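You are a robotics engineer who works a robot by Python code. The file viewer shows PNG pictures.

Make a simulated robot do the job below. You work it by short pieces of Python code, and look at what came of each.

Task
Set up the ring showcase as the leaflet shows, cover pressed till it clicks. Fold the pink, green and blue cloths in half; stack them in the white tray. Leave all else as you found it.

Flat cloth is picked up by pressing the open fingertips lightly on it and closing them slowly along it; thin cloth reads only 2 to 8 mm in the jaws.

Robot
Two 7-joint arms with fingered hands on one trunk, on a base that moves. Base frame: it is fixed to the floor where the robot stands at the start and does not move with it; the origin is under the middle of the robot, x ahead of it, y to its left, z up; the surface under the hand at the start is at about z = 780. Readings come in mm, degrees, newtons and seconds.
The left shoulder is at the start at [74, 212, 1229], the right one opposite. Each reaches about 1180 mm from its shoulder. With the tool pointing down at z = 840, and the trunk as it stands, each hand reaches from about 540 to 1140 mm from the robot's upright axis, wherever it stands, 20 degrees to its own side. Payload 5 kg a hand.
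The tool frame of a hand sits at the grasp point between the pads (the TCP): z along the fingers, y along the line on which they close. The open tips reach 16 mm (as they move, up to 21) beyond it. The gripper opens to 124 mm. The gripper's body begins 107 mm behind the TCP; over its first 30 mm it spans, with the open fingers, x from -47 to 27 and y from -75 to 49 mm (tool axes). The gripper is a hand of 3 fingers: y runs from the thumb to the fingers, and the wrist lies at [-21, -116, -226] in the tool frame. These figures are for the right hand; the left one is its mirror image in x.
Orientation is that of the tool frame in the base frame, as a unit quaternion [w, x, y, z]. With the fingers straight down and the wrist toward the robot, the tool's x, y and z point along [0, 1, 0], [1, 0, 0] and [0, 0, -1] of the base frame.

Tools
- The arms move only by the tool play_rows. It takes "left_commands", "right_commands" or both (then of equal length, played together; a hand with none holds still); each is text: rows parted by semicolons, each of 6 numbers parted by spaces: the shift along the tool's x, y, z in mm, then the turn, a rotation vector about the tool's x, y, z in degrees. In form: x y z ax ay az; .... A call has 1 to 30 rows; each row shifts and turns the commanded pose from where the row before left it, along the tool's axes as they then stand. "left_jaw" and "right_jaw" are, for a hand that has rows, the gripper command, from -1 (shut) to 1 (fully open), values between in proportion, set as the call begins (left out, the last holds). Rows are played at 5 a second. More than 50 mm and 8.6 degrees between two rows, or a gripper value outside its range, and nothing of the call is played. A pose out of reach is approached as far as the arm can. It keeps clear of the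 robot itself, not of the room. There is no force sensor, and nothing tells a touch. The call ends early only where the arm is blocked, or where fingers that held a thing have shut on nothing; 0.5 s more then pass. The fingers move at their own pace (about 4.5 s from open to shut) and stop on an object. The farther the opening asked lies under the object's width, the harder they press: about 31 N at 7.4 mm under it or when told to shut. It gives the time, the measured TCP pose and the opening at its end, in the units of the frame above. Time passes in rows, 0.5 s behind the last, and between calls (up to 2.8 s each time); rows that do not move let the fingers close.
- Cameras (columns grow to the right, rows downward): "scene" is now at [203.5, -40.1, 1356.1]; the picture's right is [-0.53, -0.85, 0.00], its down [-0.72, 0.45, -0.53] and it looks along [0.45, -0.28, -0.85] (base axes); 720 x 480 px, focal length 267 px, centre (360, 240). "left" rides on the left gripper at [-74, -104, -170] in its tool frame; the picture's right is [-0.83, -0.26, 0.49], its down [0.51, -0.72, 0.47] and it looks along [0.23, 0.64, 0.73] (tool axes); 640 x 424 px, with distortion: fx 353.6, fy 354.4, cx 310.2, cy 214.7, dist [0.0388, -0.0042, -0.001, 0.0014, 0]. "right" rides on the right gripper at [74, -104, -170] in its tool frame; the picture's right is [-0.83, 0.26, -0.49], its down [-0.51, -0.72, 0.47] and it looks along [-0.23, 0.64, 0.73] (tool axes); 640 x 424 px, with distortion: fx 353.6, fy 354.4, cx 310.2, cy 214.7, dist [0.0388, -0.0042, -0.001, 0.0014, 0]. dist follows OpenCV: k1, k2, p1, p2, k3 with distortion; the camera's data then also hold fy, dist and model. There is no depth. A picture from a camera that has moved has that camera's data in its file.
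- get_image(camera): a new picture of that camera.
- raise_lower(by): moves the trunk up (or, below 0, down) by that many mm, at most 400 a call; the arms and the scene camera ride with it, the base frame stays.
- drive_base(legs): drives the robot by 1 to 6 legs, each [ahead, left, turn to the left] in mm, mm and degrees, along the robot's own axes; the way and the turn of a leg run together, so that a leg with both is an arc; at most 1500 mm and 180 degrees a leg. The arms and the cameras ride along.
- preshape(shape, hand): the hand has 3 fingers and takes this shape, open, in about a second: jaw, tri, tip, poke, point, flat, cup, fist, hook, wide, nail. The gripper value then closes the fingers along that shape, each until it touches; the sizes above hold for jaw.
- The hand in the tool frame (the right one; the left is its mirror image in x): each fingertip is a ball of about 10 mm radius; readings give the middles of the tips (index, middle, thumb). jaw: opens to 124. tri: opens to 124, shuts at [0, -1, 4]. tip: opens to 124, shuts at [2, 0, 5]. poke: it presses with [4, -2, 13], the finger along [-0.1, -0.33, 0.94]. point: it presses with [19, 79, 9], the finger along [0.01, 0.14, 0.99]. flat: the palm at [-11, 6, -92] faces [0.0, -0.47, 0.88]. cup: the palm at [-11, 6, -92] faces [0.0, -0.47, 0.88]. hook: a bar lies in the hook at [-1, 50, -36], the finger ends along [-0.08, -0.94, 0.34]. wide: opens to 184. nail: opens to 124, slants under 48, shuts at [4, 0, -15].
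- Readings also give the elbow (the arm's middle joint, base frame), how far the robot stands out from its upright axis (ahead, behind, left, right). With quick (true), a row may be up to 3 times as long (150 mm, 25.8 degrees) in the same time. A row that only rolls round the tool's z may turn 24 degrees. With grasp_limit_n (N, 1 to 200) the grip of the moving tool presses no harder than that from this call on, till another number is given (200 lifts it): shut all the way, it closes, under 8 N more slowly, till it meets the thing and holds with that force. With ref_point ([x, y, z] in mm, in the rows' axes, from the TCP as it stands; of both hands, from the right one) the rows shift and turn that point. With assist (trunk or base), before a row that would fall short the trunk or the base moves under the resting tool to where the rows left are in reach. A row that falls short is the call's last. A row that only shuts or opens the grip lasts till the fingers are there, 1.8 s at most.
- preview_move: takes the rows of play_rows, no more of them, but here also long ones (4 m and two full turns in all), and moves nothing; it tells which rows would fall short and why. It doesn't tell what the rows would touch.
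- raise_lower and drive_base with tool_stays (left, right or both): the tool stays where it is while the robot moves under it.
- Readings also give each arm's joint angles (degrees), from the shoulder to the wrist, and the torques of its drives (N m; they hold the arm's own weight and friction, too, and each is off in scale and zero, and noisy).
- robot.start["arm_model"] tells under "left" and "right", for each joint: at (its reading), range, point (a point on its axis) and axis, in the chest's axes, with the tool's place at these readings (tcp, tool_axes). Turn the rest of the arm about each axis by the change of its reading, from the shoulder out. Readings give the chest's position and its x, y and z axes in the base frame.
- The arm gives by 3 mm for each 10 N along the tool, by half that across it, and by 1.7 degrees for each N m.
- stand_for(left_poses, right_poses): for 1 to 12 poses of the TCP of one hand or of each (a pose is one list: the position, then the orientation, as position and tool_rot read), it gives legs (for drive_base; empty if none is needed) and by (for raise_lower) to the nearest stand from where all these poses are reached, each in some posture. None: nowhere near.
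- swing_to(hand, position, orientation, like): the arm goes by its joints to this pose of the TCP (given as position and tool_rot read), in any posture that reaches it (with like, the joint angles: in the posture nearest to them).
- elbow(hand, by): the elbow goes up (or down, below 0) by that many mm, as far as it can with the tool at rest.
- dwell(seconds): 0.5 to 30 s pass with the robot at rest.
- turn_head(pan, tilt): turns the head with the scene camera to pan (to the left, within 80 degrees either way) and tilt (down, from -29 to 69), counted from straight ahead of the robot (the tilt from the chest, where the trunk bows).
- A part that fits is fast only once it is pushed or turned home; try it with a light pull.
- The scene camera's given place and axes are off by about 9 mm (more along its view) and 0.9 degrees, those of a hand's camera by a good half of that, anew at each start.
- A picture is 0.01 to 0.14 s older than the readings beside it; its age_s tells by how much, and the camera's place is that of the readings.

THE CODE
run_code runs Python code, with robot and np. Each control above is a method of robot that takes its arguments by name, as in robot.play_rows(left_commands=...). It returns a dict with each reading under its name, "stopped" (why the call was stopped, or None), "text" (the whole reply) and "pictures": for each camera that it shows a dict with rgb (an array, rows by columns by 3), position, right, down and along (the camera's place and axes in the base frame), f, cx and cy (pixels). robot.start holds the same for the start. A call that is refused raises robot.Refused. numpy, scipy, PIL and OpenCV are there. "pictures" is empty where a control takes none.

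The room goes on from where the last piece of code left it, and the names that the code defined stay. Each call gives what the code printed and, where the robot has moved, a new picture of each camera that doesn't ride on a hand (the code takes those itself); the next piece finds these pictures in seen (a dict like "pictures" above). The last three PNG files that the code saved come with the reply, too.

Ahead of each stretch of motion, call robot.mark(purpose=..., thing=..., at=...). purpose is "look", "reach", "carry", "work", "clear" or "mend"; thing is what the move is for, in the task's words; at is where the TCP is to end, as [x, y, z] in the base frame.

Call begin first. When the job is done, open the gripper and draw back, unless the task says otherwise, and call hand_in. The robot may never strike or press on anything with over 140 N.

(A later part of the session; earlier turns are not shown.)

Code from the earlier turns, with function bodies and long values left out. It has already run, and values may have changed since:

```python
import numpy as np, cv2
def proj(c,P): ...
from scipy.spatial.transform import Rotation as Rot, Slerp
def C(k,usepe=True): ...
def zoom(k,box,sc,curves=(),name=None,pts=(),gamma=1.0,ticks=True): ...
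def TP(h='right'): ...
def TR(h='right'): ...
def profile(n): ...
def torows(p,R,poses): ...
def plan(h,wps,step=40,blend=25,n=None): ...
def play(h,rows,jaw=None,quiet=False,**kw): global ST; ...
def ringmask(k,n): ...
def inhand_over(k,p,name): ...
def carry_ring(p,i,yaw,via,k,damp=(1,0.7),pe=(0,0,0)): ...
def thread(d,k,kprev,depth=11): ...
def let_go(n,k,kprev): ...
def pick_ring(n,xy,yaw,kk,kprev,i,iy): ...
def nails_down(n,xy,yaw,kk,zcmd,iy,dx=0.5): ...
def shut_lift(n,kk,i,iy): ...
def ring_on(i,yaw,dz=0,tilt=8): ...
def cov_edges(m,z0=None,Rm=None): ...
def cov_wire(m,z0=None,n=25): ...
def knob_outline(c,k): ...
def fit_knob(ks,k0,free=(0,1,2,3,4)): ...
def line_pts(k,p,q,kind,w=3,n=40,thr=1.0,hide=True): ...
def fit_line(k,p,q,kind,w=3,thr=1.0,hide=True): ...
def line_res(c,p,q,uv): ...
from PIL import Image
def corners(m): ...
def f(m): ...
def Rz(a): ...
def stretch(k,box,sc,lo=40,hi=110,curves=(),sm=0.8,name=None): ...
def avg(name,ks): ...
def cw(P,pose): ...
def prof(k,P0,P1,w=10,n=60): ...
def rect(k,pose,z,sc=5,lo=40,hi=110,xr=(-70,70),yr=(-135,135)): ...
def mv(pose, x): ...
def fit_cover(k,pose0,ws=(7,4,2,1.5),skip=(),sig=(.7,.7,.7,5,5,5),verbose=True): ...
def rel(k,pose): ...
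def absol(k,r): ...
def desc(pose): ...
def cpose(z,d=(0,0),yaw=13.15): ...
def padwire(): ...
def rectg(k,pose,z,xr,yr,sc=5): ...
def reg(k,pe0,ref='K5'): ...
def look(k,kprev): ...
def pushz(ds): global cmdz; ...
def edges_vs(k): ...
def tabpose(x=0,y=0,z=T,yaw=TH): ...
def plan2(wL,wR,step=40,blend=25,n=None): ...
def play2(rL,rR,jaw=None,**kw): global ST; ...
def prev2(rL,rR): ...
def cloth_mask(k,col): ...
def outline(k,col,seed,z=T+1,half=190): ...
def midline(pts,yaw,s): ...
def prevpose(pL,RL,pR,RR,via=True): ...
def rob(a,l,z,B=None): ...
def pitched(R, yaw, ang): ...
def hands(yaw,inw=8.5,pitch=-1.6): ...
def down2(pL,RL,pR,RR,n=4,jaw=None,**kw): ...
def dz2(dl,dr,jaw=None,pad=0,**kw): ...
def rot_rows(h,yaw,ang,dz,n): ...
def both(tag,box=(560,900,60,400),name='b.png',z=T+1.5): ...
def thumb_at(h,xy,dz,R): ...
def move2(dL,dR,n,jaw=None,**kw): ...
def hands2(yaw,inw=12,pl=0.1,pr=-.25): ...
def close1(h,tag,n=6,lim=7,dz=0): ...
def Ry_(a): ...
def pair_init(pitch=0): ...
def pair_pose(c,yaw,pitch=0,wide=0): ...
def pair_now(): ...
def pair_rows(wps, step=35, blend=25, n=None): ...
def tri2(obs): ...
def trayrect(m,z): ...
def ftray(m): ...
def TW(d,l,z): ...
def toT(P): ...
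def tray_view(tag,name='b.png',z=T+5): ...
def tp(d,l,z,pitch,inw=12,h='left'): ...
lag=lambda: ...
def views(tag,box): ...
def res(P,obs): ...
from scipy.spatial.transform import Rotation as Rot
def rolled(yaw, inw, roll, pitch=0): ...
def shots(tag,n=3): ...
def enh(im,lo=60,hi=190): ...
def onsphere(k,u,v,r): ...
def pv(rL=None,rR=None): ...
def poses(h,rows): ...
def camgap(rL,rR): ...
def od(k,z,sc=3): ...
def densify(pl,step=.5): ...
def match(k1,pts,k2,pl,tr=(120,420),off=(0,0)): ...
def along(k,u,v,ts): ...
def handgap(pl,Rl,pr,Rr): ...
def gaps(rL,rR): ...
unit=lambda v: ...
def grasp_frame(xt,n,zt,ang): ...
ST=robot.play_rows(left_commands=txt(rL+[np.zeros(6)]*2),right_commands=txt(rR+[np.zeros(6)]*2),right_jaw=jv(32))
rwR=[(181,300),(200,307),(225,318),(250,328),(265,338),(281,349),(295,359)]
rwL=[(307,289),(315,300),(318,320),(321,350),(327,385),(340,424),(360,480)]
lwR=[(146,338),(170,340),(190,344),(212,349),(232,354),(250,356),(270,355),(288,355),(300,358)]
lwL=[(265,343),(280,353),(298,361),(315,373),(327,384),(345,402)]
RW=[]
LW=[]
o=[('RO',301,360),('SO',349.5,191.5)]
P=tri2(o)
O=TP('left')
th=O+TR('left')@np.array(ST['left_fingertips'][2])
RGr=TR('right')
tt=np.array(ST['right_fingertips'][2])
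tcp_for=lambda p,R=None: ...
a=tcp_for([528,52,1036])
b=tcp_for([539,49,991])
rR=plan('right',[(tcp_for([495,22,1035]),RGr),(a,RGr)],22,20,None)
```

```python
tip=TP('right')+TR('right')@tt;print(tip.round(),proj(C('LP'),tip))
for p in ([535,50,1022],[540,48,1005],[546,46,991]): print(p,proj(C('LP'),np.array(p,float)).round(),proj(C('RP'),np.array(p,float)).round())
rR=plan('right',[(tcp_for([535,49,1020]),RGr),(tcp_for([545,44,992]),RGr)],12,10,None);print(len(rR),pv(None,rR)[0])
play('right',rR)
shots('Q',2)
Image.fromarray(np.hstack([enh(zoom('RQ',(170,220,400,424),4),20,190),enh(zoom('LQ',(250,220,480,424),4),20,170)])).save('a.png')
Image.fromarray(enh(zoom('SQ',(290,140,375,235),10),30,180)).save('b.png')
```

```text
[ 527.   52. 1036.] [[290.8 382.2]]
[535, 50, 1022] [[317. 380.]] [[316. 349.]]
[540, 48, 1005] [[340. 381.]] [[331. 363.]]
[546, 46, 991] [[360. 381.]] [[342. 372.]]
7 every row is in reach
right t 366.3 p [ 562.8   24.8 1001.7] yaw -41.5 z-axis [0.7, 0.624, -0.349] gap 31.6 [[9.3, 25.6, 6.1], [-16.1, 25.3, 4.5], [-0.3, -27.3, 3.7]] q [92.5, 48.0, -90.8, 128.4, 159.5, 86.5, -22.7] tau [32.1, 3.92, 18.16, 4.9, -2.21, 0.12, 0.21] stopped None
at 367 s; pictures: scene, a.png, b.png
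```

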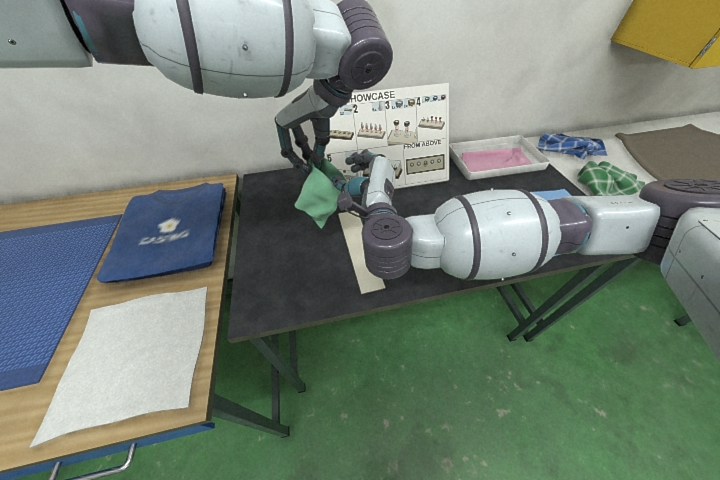

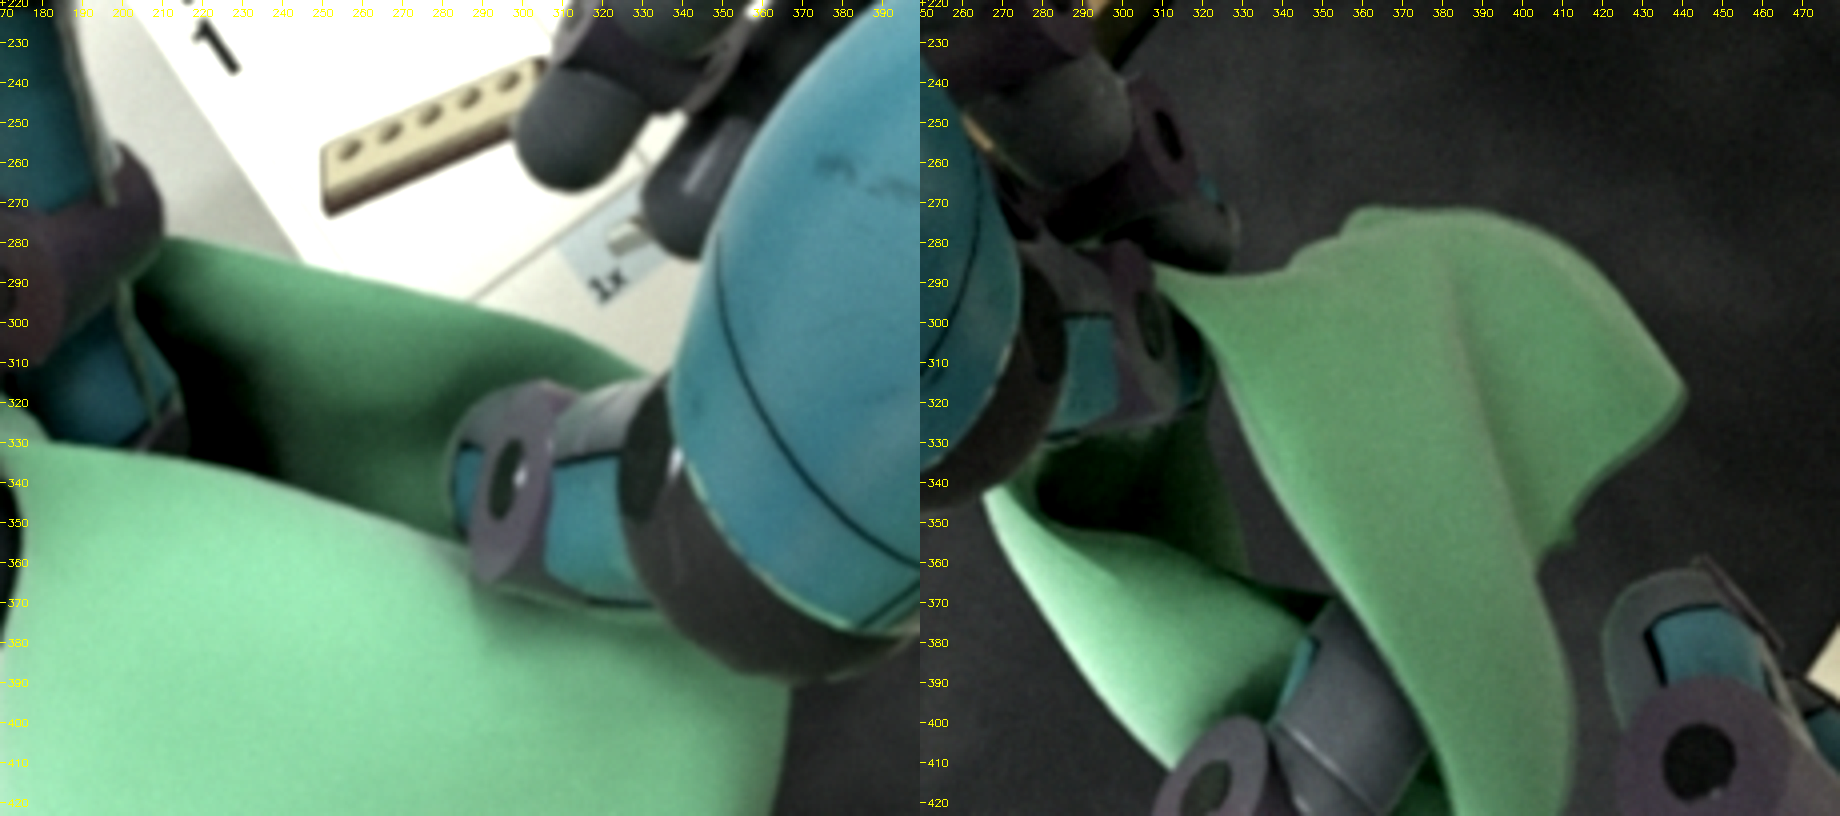

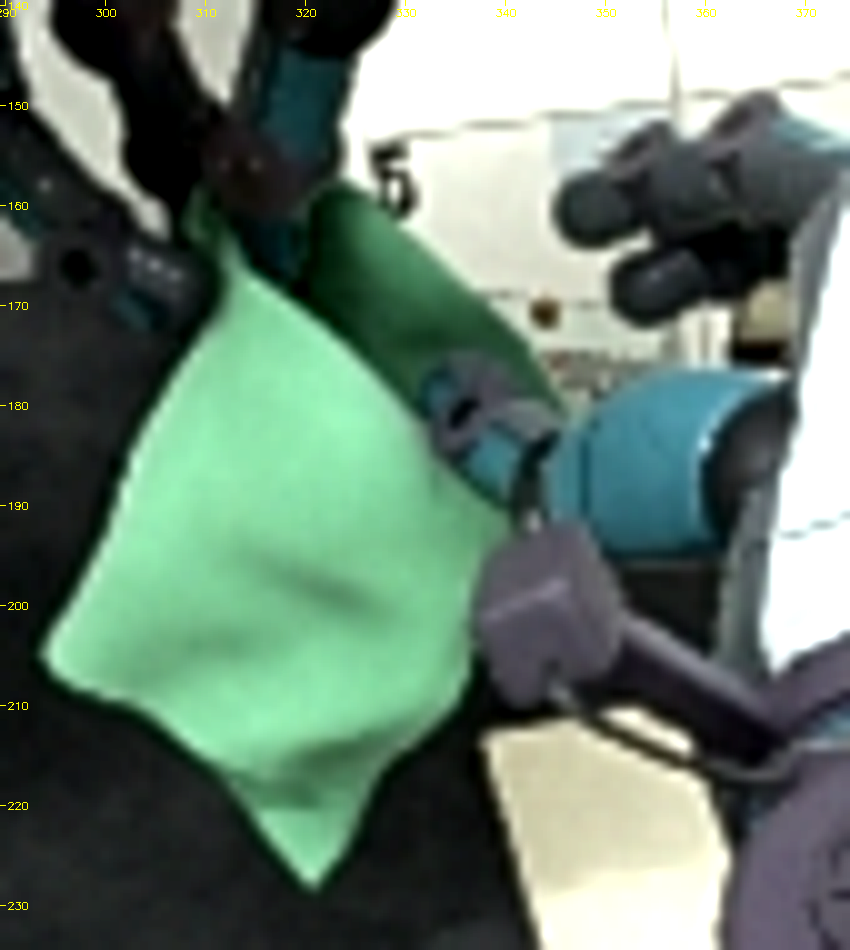

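```python
play('right',[np.r_[-1,0,-0.5,0,0,0]]*2+[np.zeros(6)]*2,0,grasp_limit_n=200)
shots('S',2)
Image.fromarray(np.hstack([enh(zoom('RS',(170,220,400,424),4),20,190),enh(zoom('LS',(250,220,480,424),4),20,170)])).save('a.png')
Image.fromarray(enh(zoom('SS',(290,140,375,235),10),30,180)).save('b.png')
```

```text
right t 368.1 p [ 561.8   23.7 1000.6] yaw -41.5 z-axis [0.7, 0.624, -0.349] gap 0.0 [[9.5, 5.2, 5.5], [-16.2, 7.7, 4.1], [-0.2, -13.7, 4.0]] q [92.3, 48.1, -90.8, 128.6, 159.3, 86.5, -22.6] tau [31.92, 3.76, 17.91, 4.88, -2.18, 0.1, 0.19] stopped None
at 368 s; pictures: scene, a.png, b.png
```

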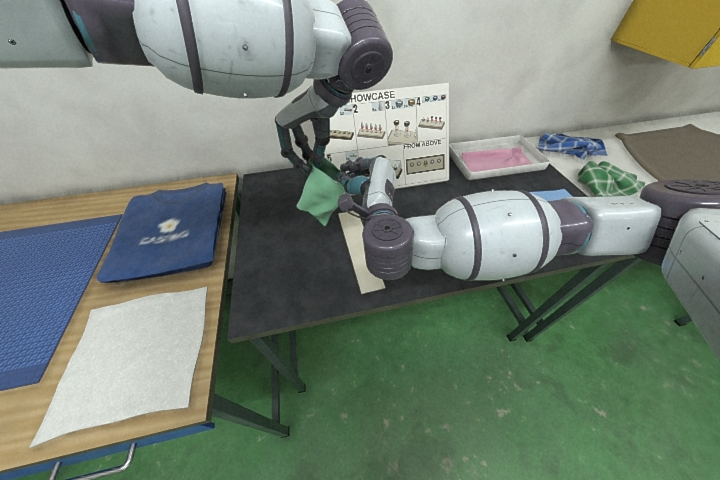

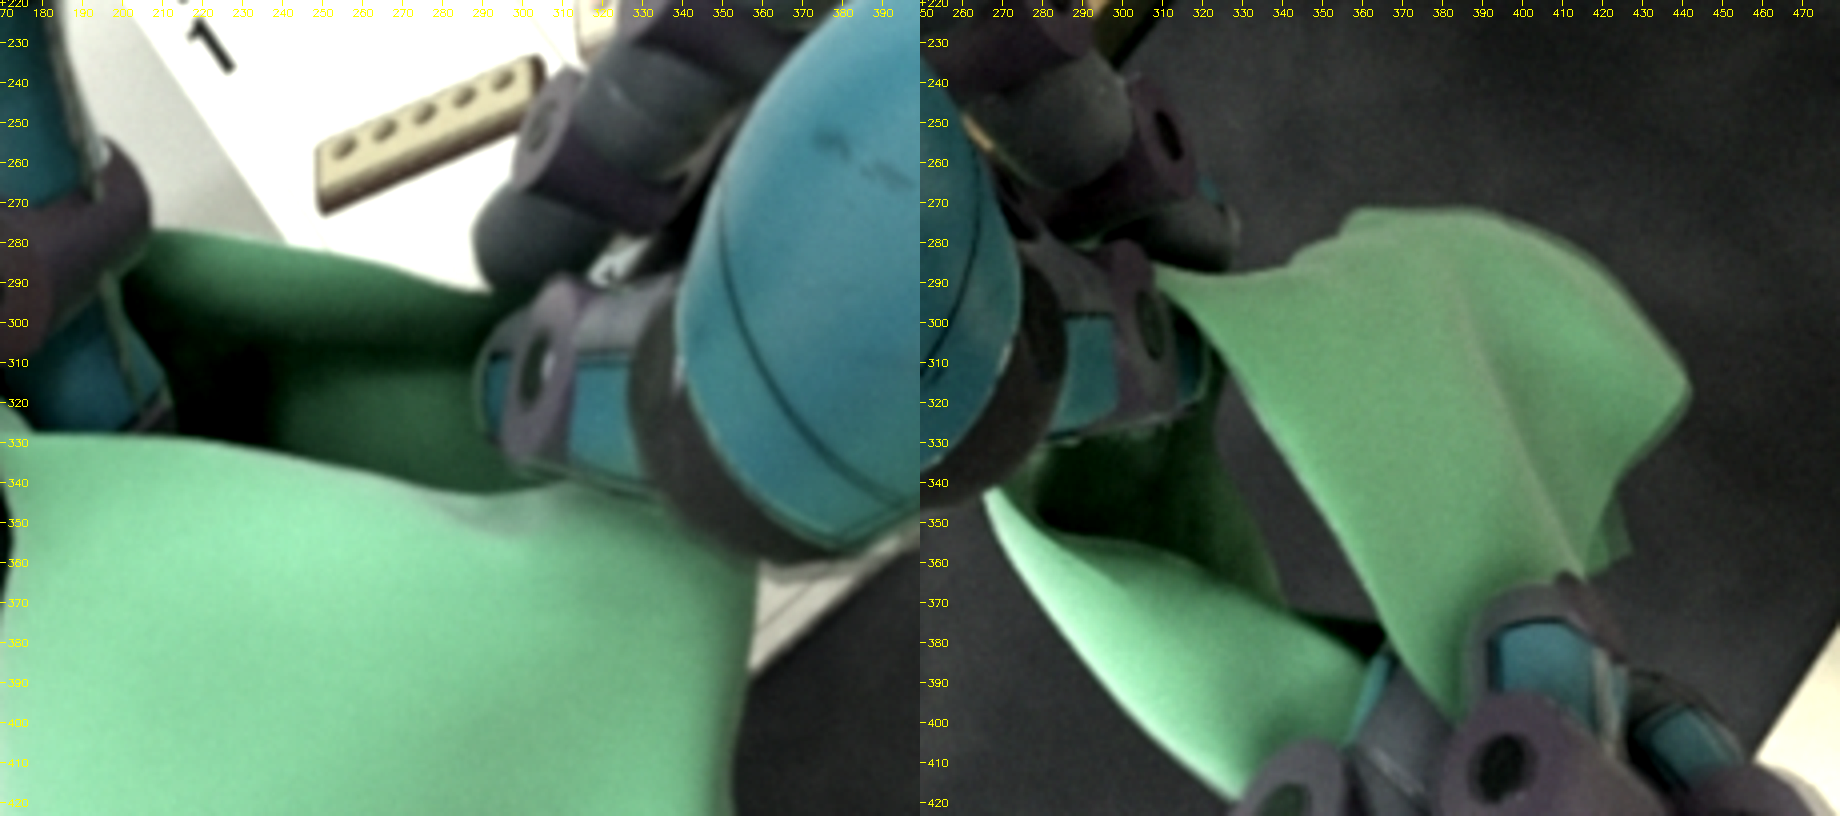

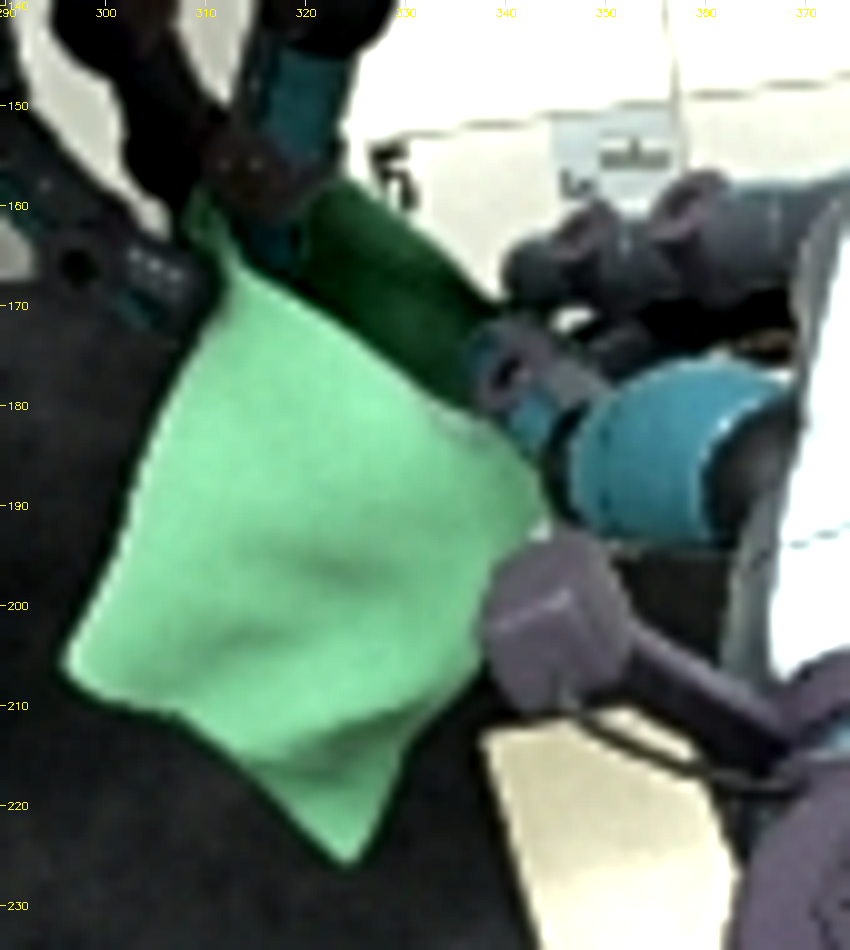

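```python
play('right',[np.zeros(6)]*2+[np.r_[-.5*d,-.1*d,.86*d,0,0,0] for d in (3,5,4)],16)
play('right',[np.zeros(6)]*5,0,grasp_limit_n=200)
shots('T',1)
Image.fromarray(np.hstack([enh(zoom('RT',(170,220,400,424),4),20,190),enh(zoom('LT',(250,220,480,424),4),20,170)])).save('a.png')
```

```text
right t 371.5 p [568.1  27.3 991.5] yaw -41.5 z-axis [0.7, 0.624, -0.348] gap 15.1 [[8.5, 17.3, 5.0], [-15.6, 18.0, 4.8], [-0.1, -18.8, 4.5]] q [92.6, 47.5, -91.8, 127.1, 158.9, 85.9, -21.5] tau [32.3, 4.21, 17.95, 4.99, -2.11, 0.24, 0.14] stopped None
right t 373.1 p [568.2  27.4 991.4] yaw -41.5 z-axis [0.7, 0.624, -0.349] gap 0.0 [[8.4, 6.2, 5.5], [-14.9, 2.7, 4.2], [-1.1, -9.8, 5.3]] q [92.6, 47.4, -91.8, 127.0, 158.9, 85.9, -21.6] tau [32.3, 4.33, 17.93, 4.9, -2.17, 0.14, 0.25] stopped None
at 373 s; pictures: scene, a.png
```

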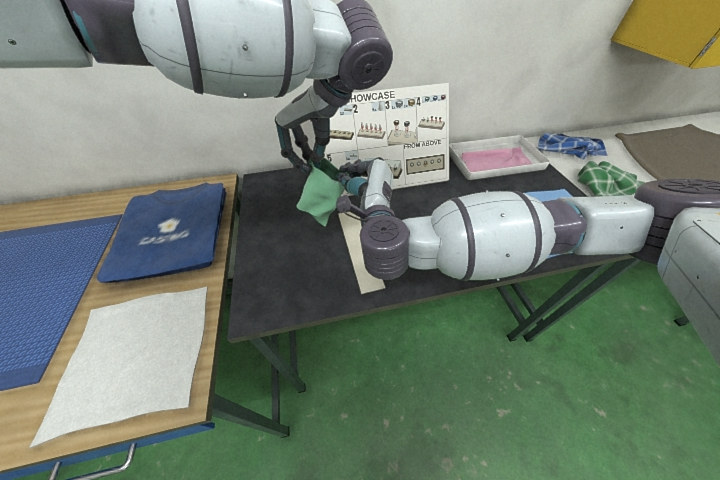

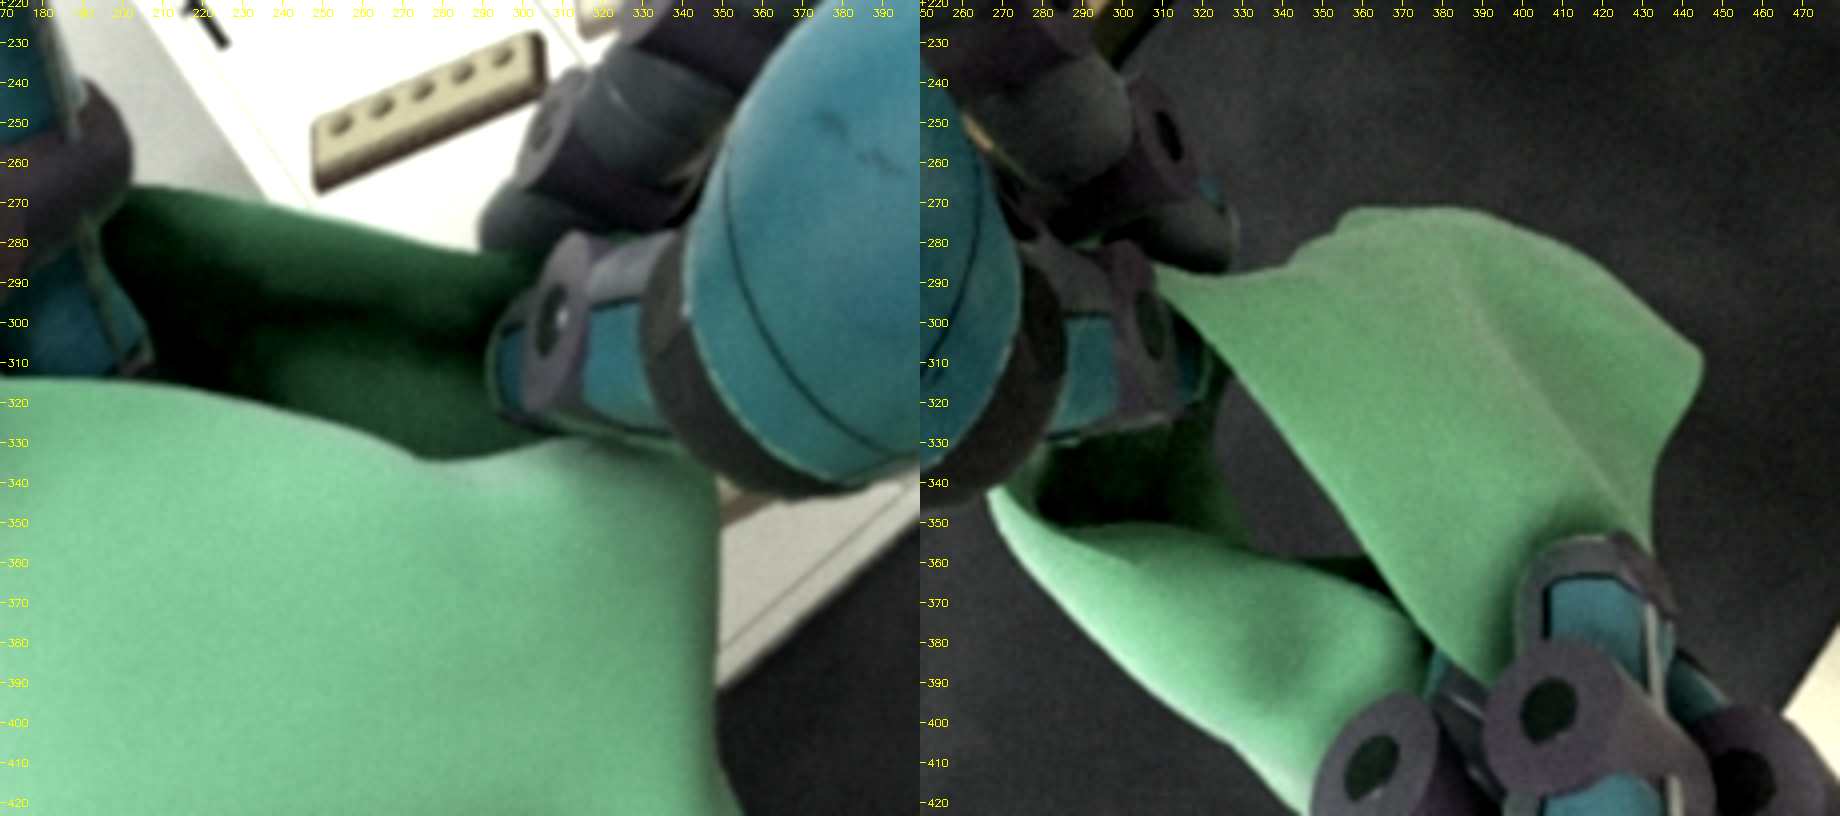

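```python
pinL=np.array([-4,-2.5,4.5]);pinR=np.array([3.6,-2,5.4])
PL0=TP('left')+TR('left')@pinL;PR0=TP('right')+TR('right')@pinR;D0=np.linalg.norm(PL0-PR0);print(D0)
RL1=rolled(11,-9,5);RR1=rolled(11,9,-33);PL1=np.array([565,100,1000.]);d0=(PR0-PL0)/D0;d1=Rz(11)@np.array([0,-1.,0])
sL=Slerp([0,1],Rot.from_matrix([TR('left'),RL1]));sR=Slerp([0,1],Rot.from_matrix([TR('right'),RR1]))
ps=[]
for s in profile(18):
    Rl,Rr=sL(min(s,1)).as_matrix(),sR(min(s,1)).as_matrix();pl=PL0+(PL1-PL0)*s;pr=pl+unit(d0+(d1-d0)*s)*(D0-1.5*np.sin(np.pi*s))
    ps.append(((pl-Rl@pinL,Rl),(pr-Rr@pinR,Rr)))
rL=torows(TP('left'),TR('left'),[p[0] for p in ps]);rR=torows(TP('right'),TR('right'),[p[1] for p in ps])
t=pv(rL,rR);g=gaps(rL,rR);print(t[0],g,camgap(rL,rR))
```

```text
69.30527567966405
right hand would fall short: row 5, 6, 7, 8, 9, 10, 11, 12, 13, 14, 15, 16 (row 5: joint 5 at its end (1 is at the shoulder); short by 1.0 mm and 4.0 degrees; another posture of the arm reaches the last pose; with assist the robot looks for a place from which the rows are in reach) [33, 33, 33, 34, 35, 36, 37, 39, 41, 43, 43, 30, 22, 18, 19, 25, 31, 34] [249, 239, 223, 207, 190, 172, 155, 138, 121, 105, 91, 78, 70, 66, 67, 73, 79, 82]
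at 373 s; pictures: scene
```

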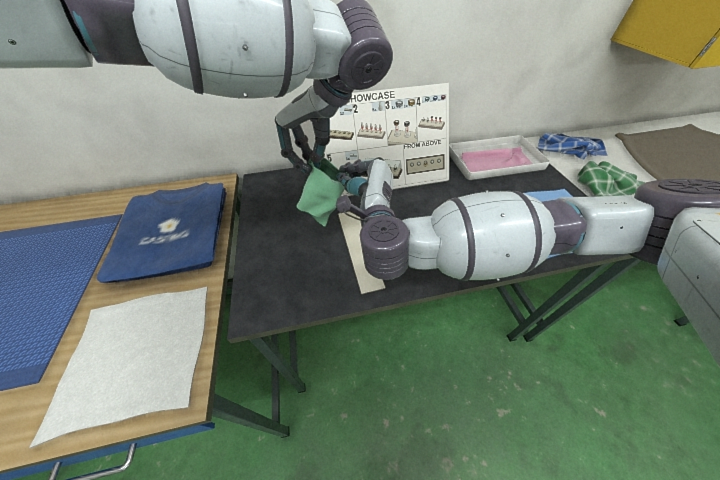

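```python
def mk(mid,sm,RR1,N=20,PL1=np.array([565,100,1000.])):
    sR=Slerp([0,sm,1],Rot.from_matrix([TR('right'),mid,RR1]));ps=[]
    for s in profile(N):
        s=min(s,1);Rl,Rr=sL(s).as_matrix(),sR(s).as_matrix();pl=PL0+(PL1-PL0)*s;pr=pl+unit(d0+(d1-d0)*s)*(D0-2*np.sin(np.pi*s))
        ps.append(((pl-Rl@pinL,Rl),(pr-Rr@pinR,Rr)))
    return torows(TP('left'),TR('left'),[p[0] for p in ps]),torows(TP('right'),TR('right'),[p[1] for p in ps])
for mid,sm in ((rolled(15,0,-65),.62),(rolled(10,0,-72),.58),(rolled(5,0,-75),.55),(rolled(0,0,-80),.5)):
    rL,rR=mk(mid,sm,rolled(11,9,-35));t=pv(rL,rR);print(t[0][:200],min(gaps(rL,rR)),min(camgap(rL,rR)),np.abs(np.array(rR)[:,3:]).max().round(1))
```

```text
right hand would fall short: row 19 (row 19: joint 3, 5 at its end (1 is at the shoulder); short by 2.0 mm and 4.0 degrees; another posture of the arm reaches the last pose; with assist the robot look 33 88 5.2
right hand would fall short: row 19 (row 19: joint 3, 5 at its end (1 is at the shoulder); short by 2.0 mm and 4.0 degrees; another posture of the arm reaches the last pose; with assist the robot look 33 88 5.1
right hand would fall short: row 19 (row 19: joint 3, 5 at its end (1 is at the shoulder); short by 2.0 mm and 4.0 degrees; another posture of the arm reaches the last pose; with assist the robot look 33 88 5.0
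right hand would fall short: row 19 (row 19: joint 3, 5 at its end (1 is at the shoulder); short by 3.0 mm and 5.0 degrees; another posture of the arm reaches the last pose; with assist the robot look 33 88 4.9
at 373 s; pictures: scene
```

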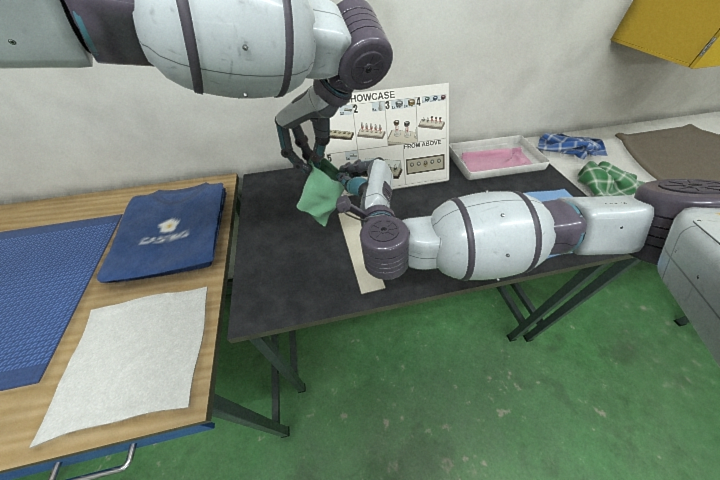

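```python
for y1 in (100,40):
  for ym,rm in ((15,-75),(25,-70),(25,-80),(35,-65),(35,-80)):
    rL,rR=mk(rolled(ym,0,rm),.6,rolled(11,9,-35),N=22,PL1=np.array([570,y1,990.]));t=pv(rL,rR);print(y1,ym,rm,t[0][:110],min(gaps(rL,rR)),min(camgap(rL,rR)),np.abs(np.array(rR)[:,3:]).max().round(1))
```

```text
100 15 -75 every row is in reach 33 88 5.0
100 25 -70 every row is in reach 33 88 5.6
100 25 -80 every row is in reach 33 88 5.7
100 35 -65 every row is in reach 33 88 6.3
100 35 -80 every row is in reach 33 88 6.5
40 15 -75 every row is in reach 33 88 5.0
40 25 -70 every row is in reach 33 88 5.6
40 25 -80 every row is in reach 33 88 5.7
40 35 -65 every row is in reach 33 88 6.3
40 35 -80 every row is in reach 33 88 6.5
at 373 s; pictures: scene
```

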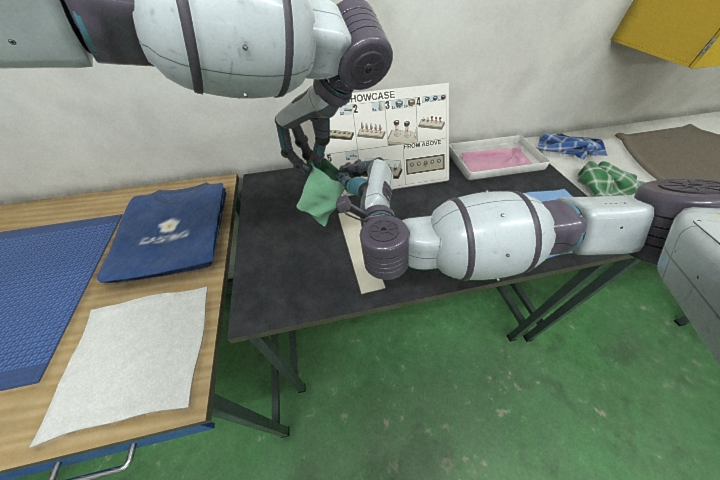

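```python
rL,rR=mk(rolled(25,0,-77),.6,rolled(11,9,-35),N=22,PL1=np.array([575,45,990.]))
robot.mark(purpose='mend',thing='green cloth',at=[575,45,995])
play2(rL,rR);print(ST['left_elbow'],ST['right_elbow'])
shots('U',1)
Image.fromarray(np.hstack([zoom('LU',(0,0,640,424),1.4),zoom('RU',(0,0,640,424),1.4)])).save('a.png')
Image.fromarray(enh(zoom('SU',(270,130,410,250),7),20,200)).save('b.png')
```

```text
left t 378.3 p [577.7  48.9 993.9] yaw 2.0 z-axis [0.018, -0.087, -0.996] gap 0.0 [[-8.9, 3.0, 5.0], [18.7, 3.9, 4.7], [3.3, -9.0, 3.3]] q [132.9, 26.9, -109.7, 106.3, 61.1, -58.8, 83.3] tau [38.57, -1.86, 23.34, -7.92, -1.0, 1.14, 0.53] stopped None
right t 378.3 p [592.3 -28.4 992.3] yaw 18.4 z-axis [-0.112, 0.565, -0.818] gap 0.0 [[8.3, 7.3, 6.0], [-14.9, 2.7, 4.2], [-1.3, -9.6, 4.7]] q [111.2, 62.2, -90.6, 111.7, 71.7, -32.9, 61.3] tau [33.45, 0.93, 22.87, 1.38, -0.35, 1.71, 0.21] stopped None
[236.0, 452.9, 1328.9] [274.9, -579.1, 1197.0]
at 378 s; pictures: scene, a.png, b.png
```

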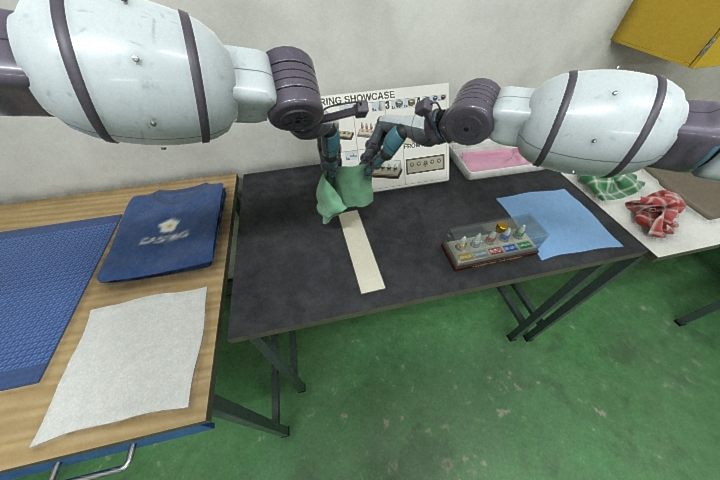

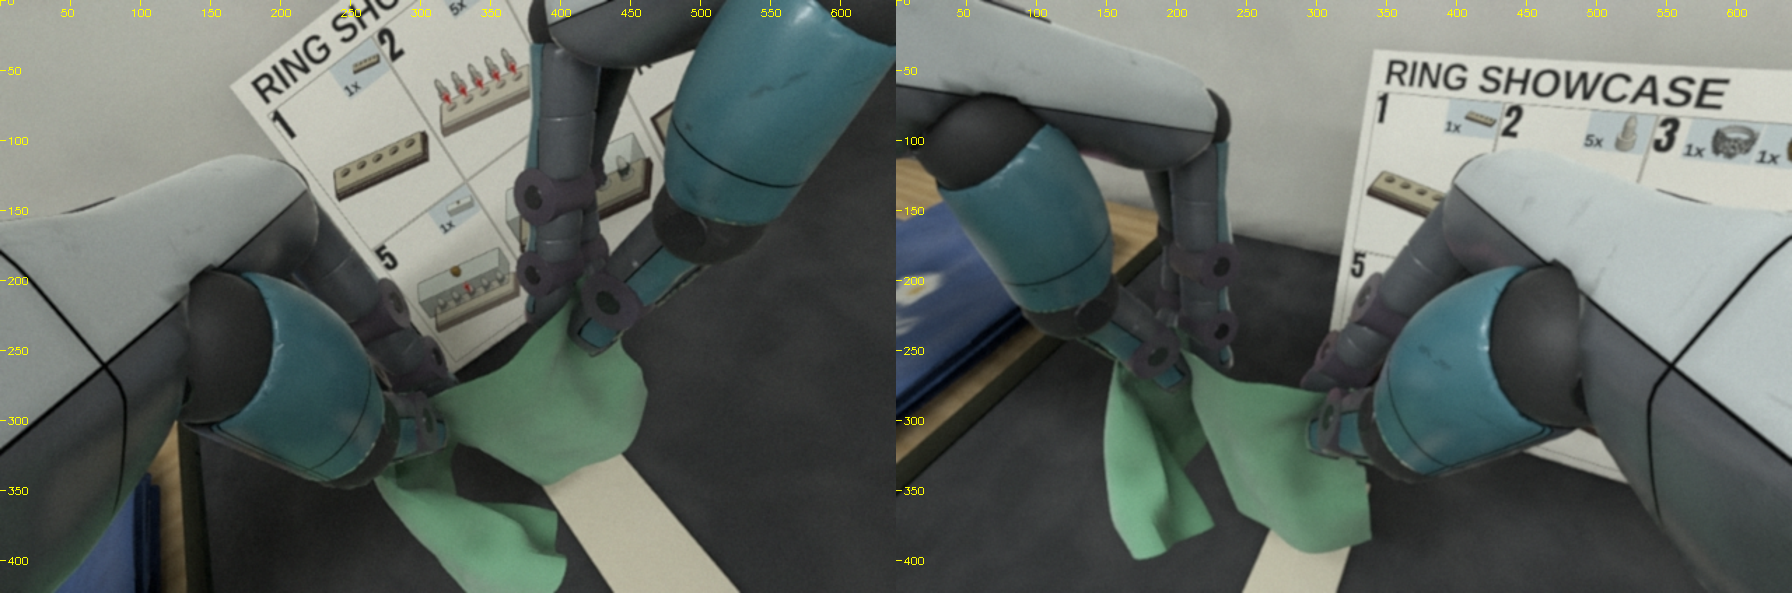

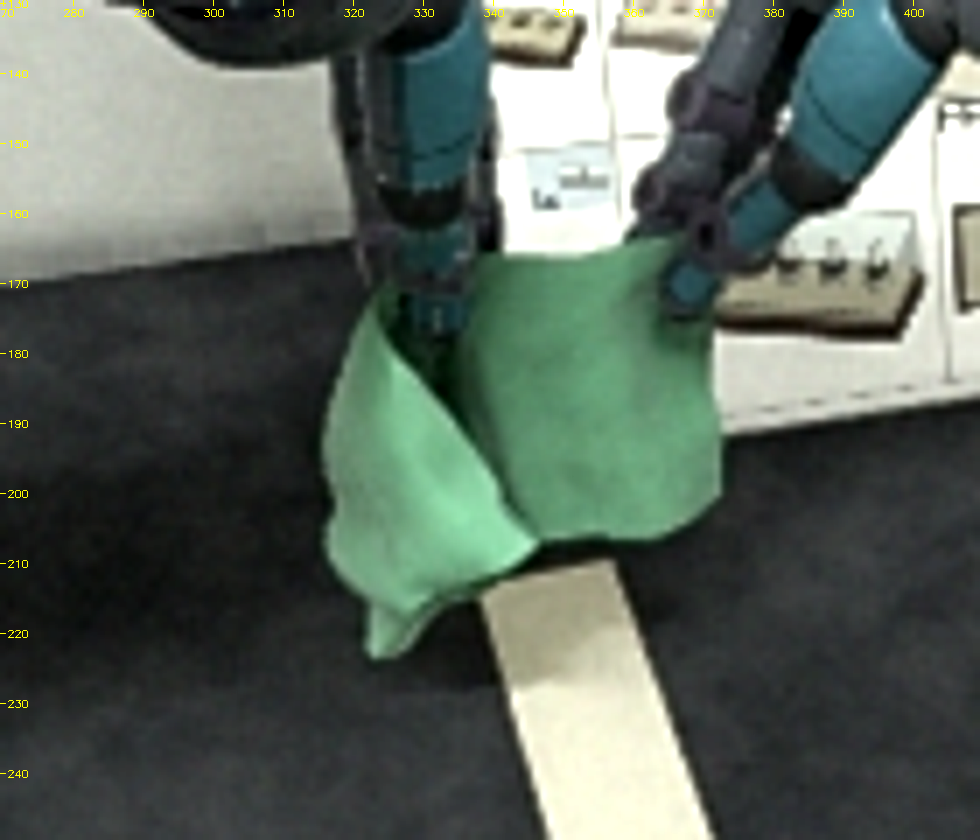

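```python
def rigid_rows(piv0,piv1,rotvec,N,extra=None):
    l0,Rl0,r0,Rr0=TP('left'),TR('left'),TP('right'),TR('right');ps=[]
    for s in profile(N):
        Q=Rot.from_rotvec(np.array(rotvec)*s).as_matrix();p=piv0+(piv1-piv0)*s
        ps.append(((p+Q@(l0-piv0),Q@Rl0),(p+Q@(r0-piv0),Q@Rr0)))
    return torows(l0,Rl0,[p[0] for p in ps]),torows(r0,Rr0,[p[1] for p in ps]),ps[-1]
fw=Rz(11)@np.array([1.,0,0]);PR0=TP('right')+TR('right')@pinR
rL,rR,last=rigid_rows(PR0,np.array([575,35,1085.]),-fw*np.radians(70),16)
t=pv(rL,rR);print(t[0],last[0][0].round(),last[1][0].round());assert t[0].startswith('every')
robot.mark(purpose='mend',thing='green cloth',at=[float(x) for x in last[0][0]])
play2(rL+[np.zeros(6)],rR+[np.zeros(6)]);print(ST['left_elbow'],ST['right_elbow'])
shots('V',1)
Image.fromarray(np.hstack([zoom('LV',(0,0,640,424),1.4),zoom('RV',(0,0,640,424),1.4)])).save('a.png')
Image.fromarray(enh(zoom('SV',(270,110,410,250),7),20,200)).save('b.png')
```

```text
every row is in reach [ 572.   64. 1018.] [ 577.   36. 1091.]
left t 383.2 p [ 572.1   64.6 1017. ] yaw 8.7 z-axis [0.185, -0.947, -0.263] gap 0.0 [[-9.8, 1.0, 5.5], [18.7, 3.9, 4.7], [3.3, -9.0, 3.3]] q [88.1, 46.8, -75.0, 107.6, 33.7, -7.1, 108.9] tau [32.78, 5.14, 23.95, 0.41, -0.23, 1.9, 0.54] stopped None
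right t 383.2 p [ 576.9   36.  1091.4] yaw 18.4 z-axis [0.109, -0.563, -0.819] gap 0.0 [[7.5, 7.6, 5.7], [-14.9, 2.7, 4.2], [-1.3, -7.8, 4.4]] q [136.5, 26.7, -103.8, 105.2, 62.6, -96.5, 56.7] tau [40.99, -1.0, 20.47, -2.32, -1.57, -0.35, 0.38] stopped None
[90.1, 562.9, 1060.0] [395.1, -325.0, 1360.1]
at 383 s; pictures: scene, a.png, b.png
```

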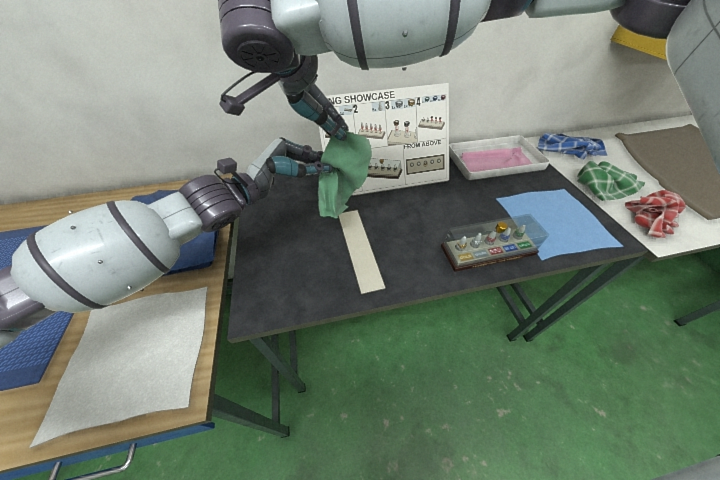

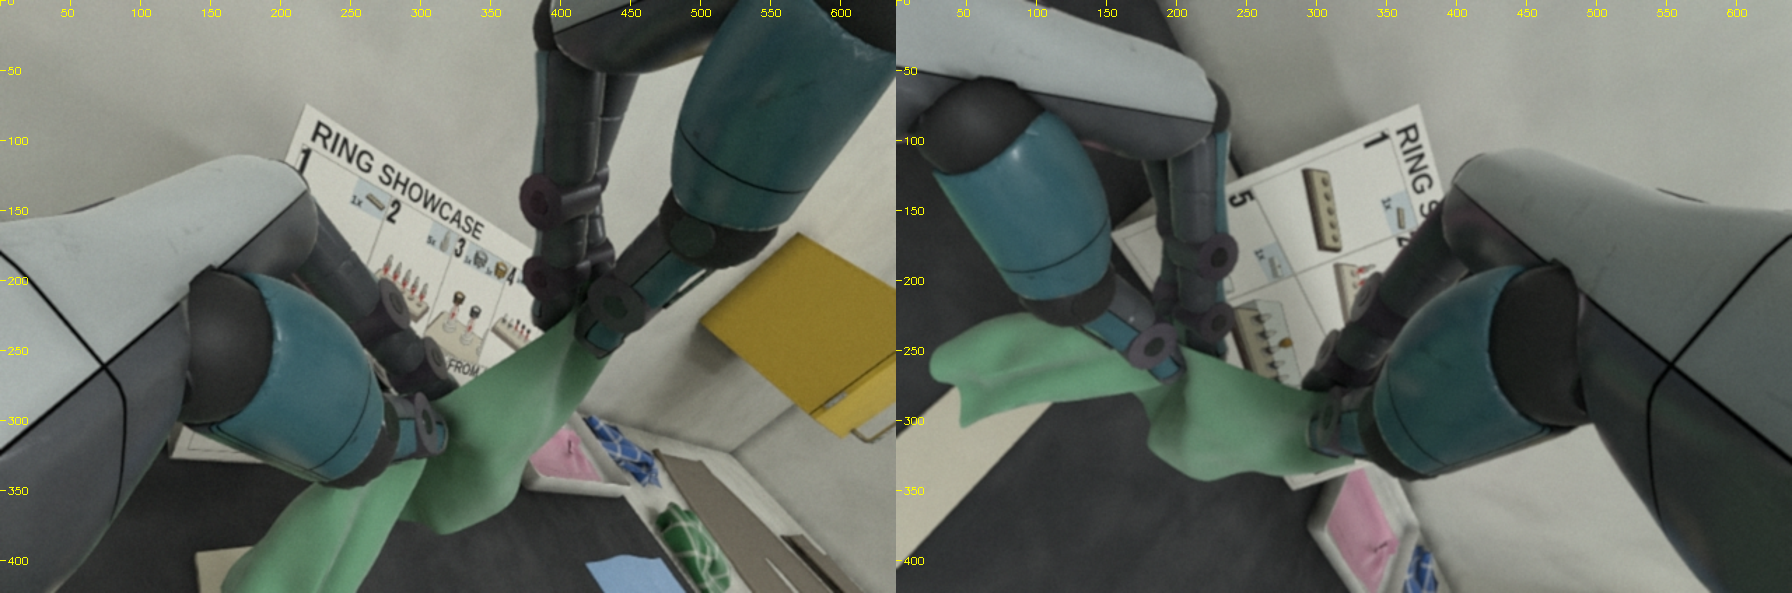

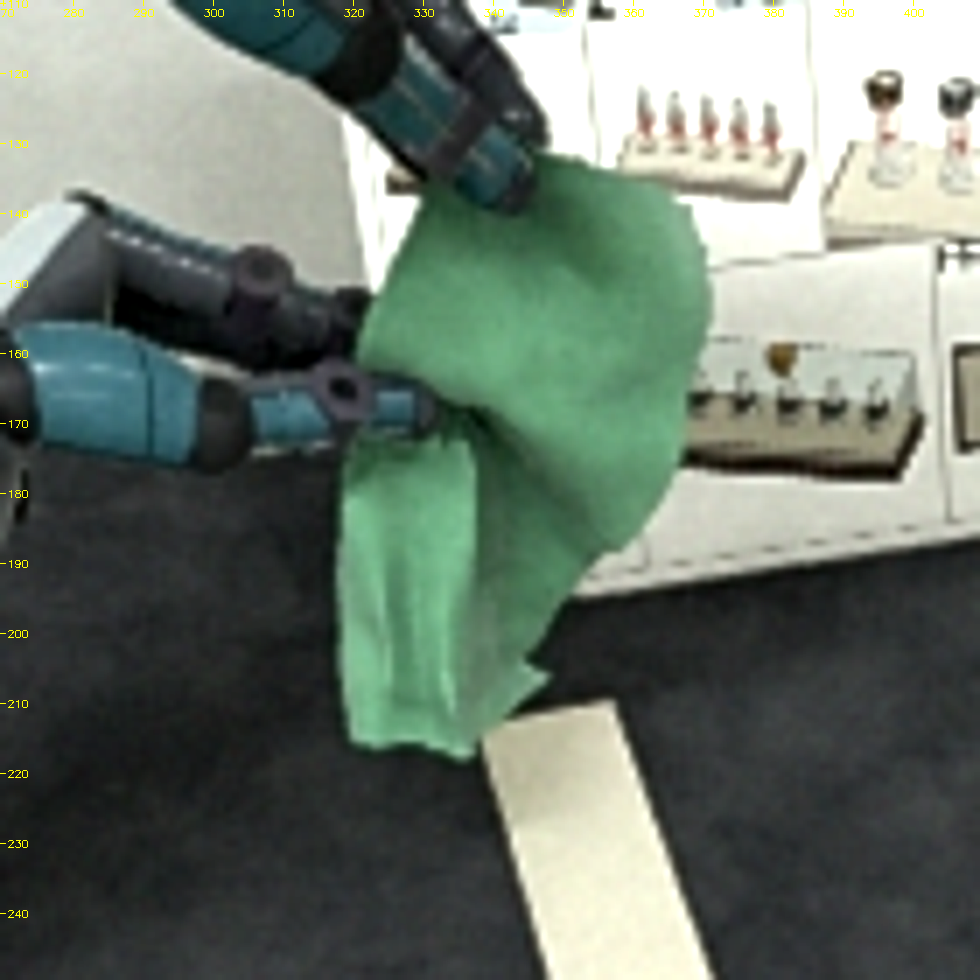

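```python
shots('W',4)
Image.fromarray(enh(zoom('RW',(10,200,260,350),6),50,190)).save('a.png')
Image.fromarray(enh(zoom('LW',(140,280,400,424),6),50,170)).save('b.png')
Image.fromarray(enh(zoom('SW',(305,150,365,225),14),50,170)).save('c.png')
print(np.round(C('RW')['position']),np.round(C('LW')['position']))
```

```text
[ 439.  157. 1200.] [ 431.  190. 1117.]
at 387 s; pictures: a.png, b.png, c.png
```

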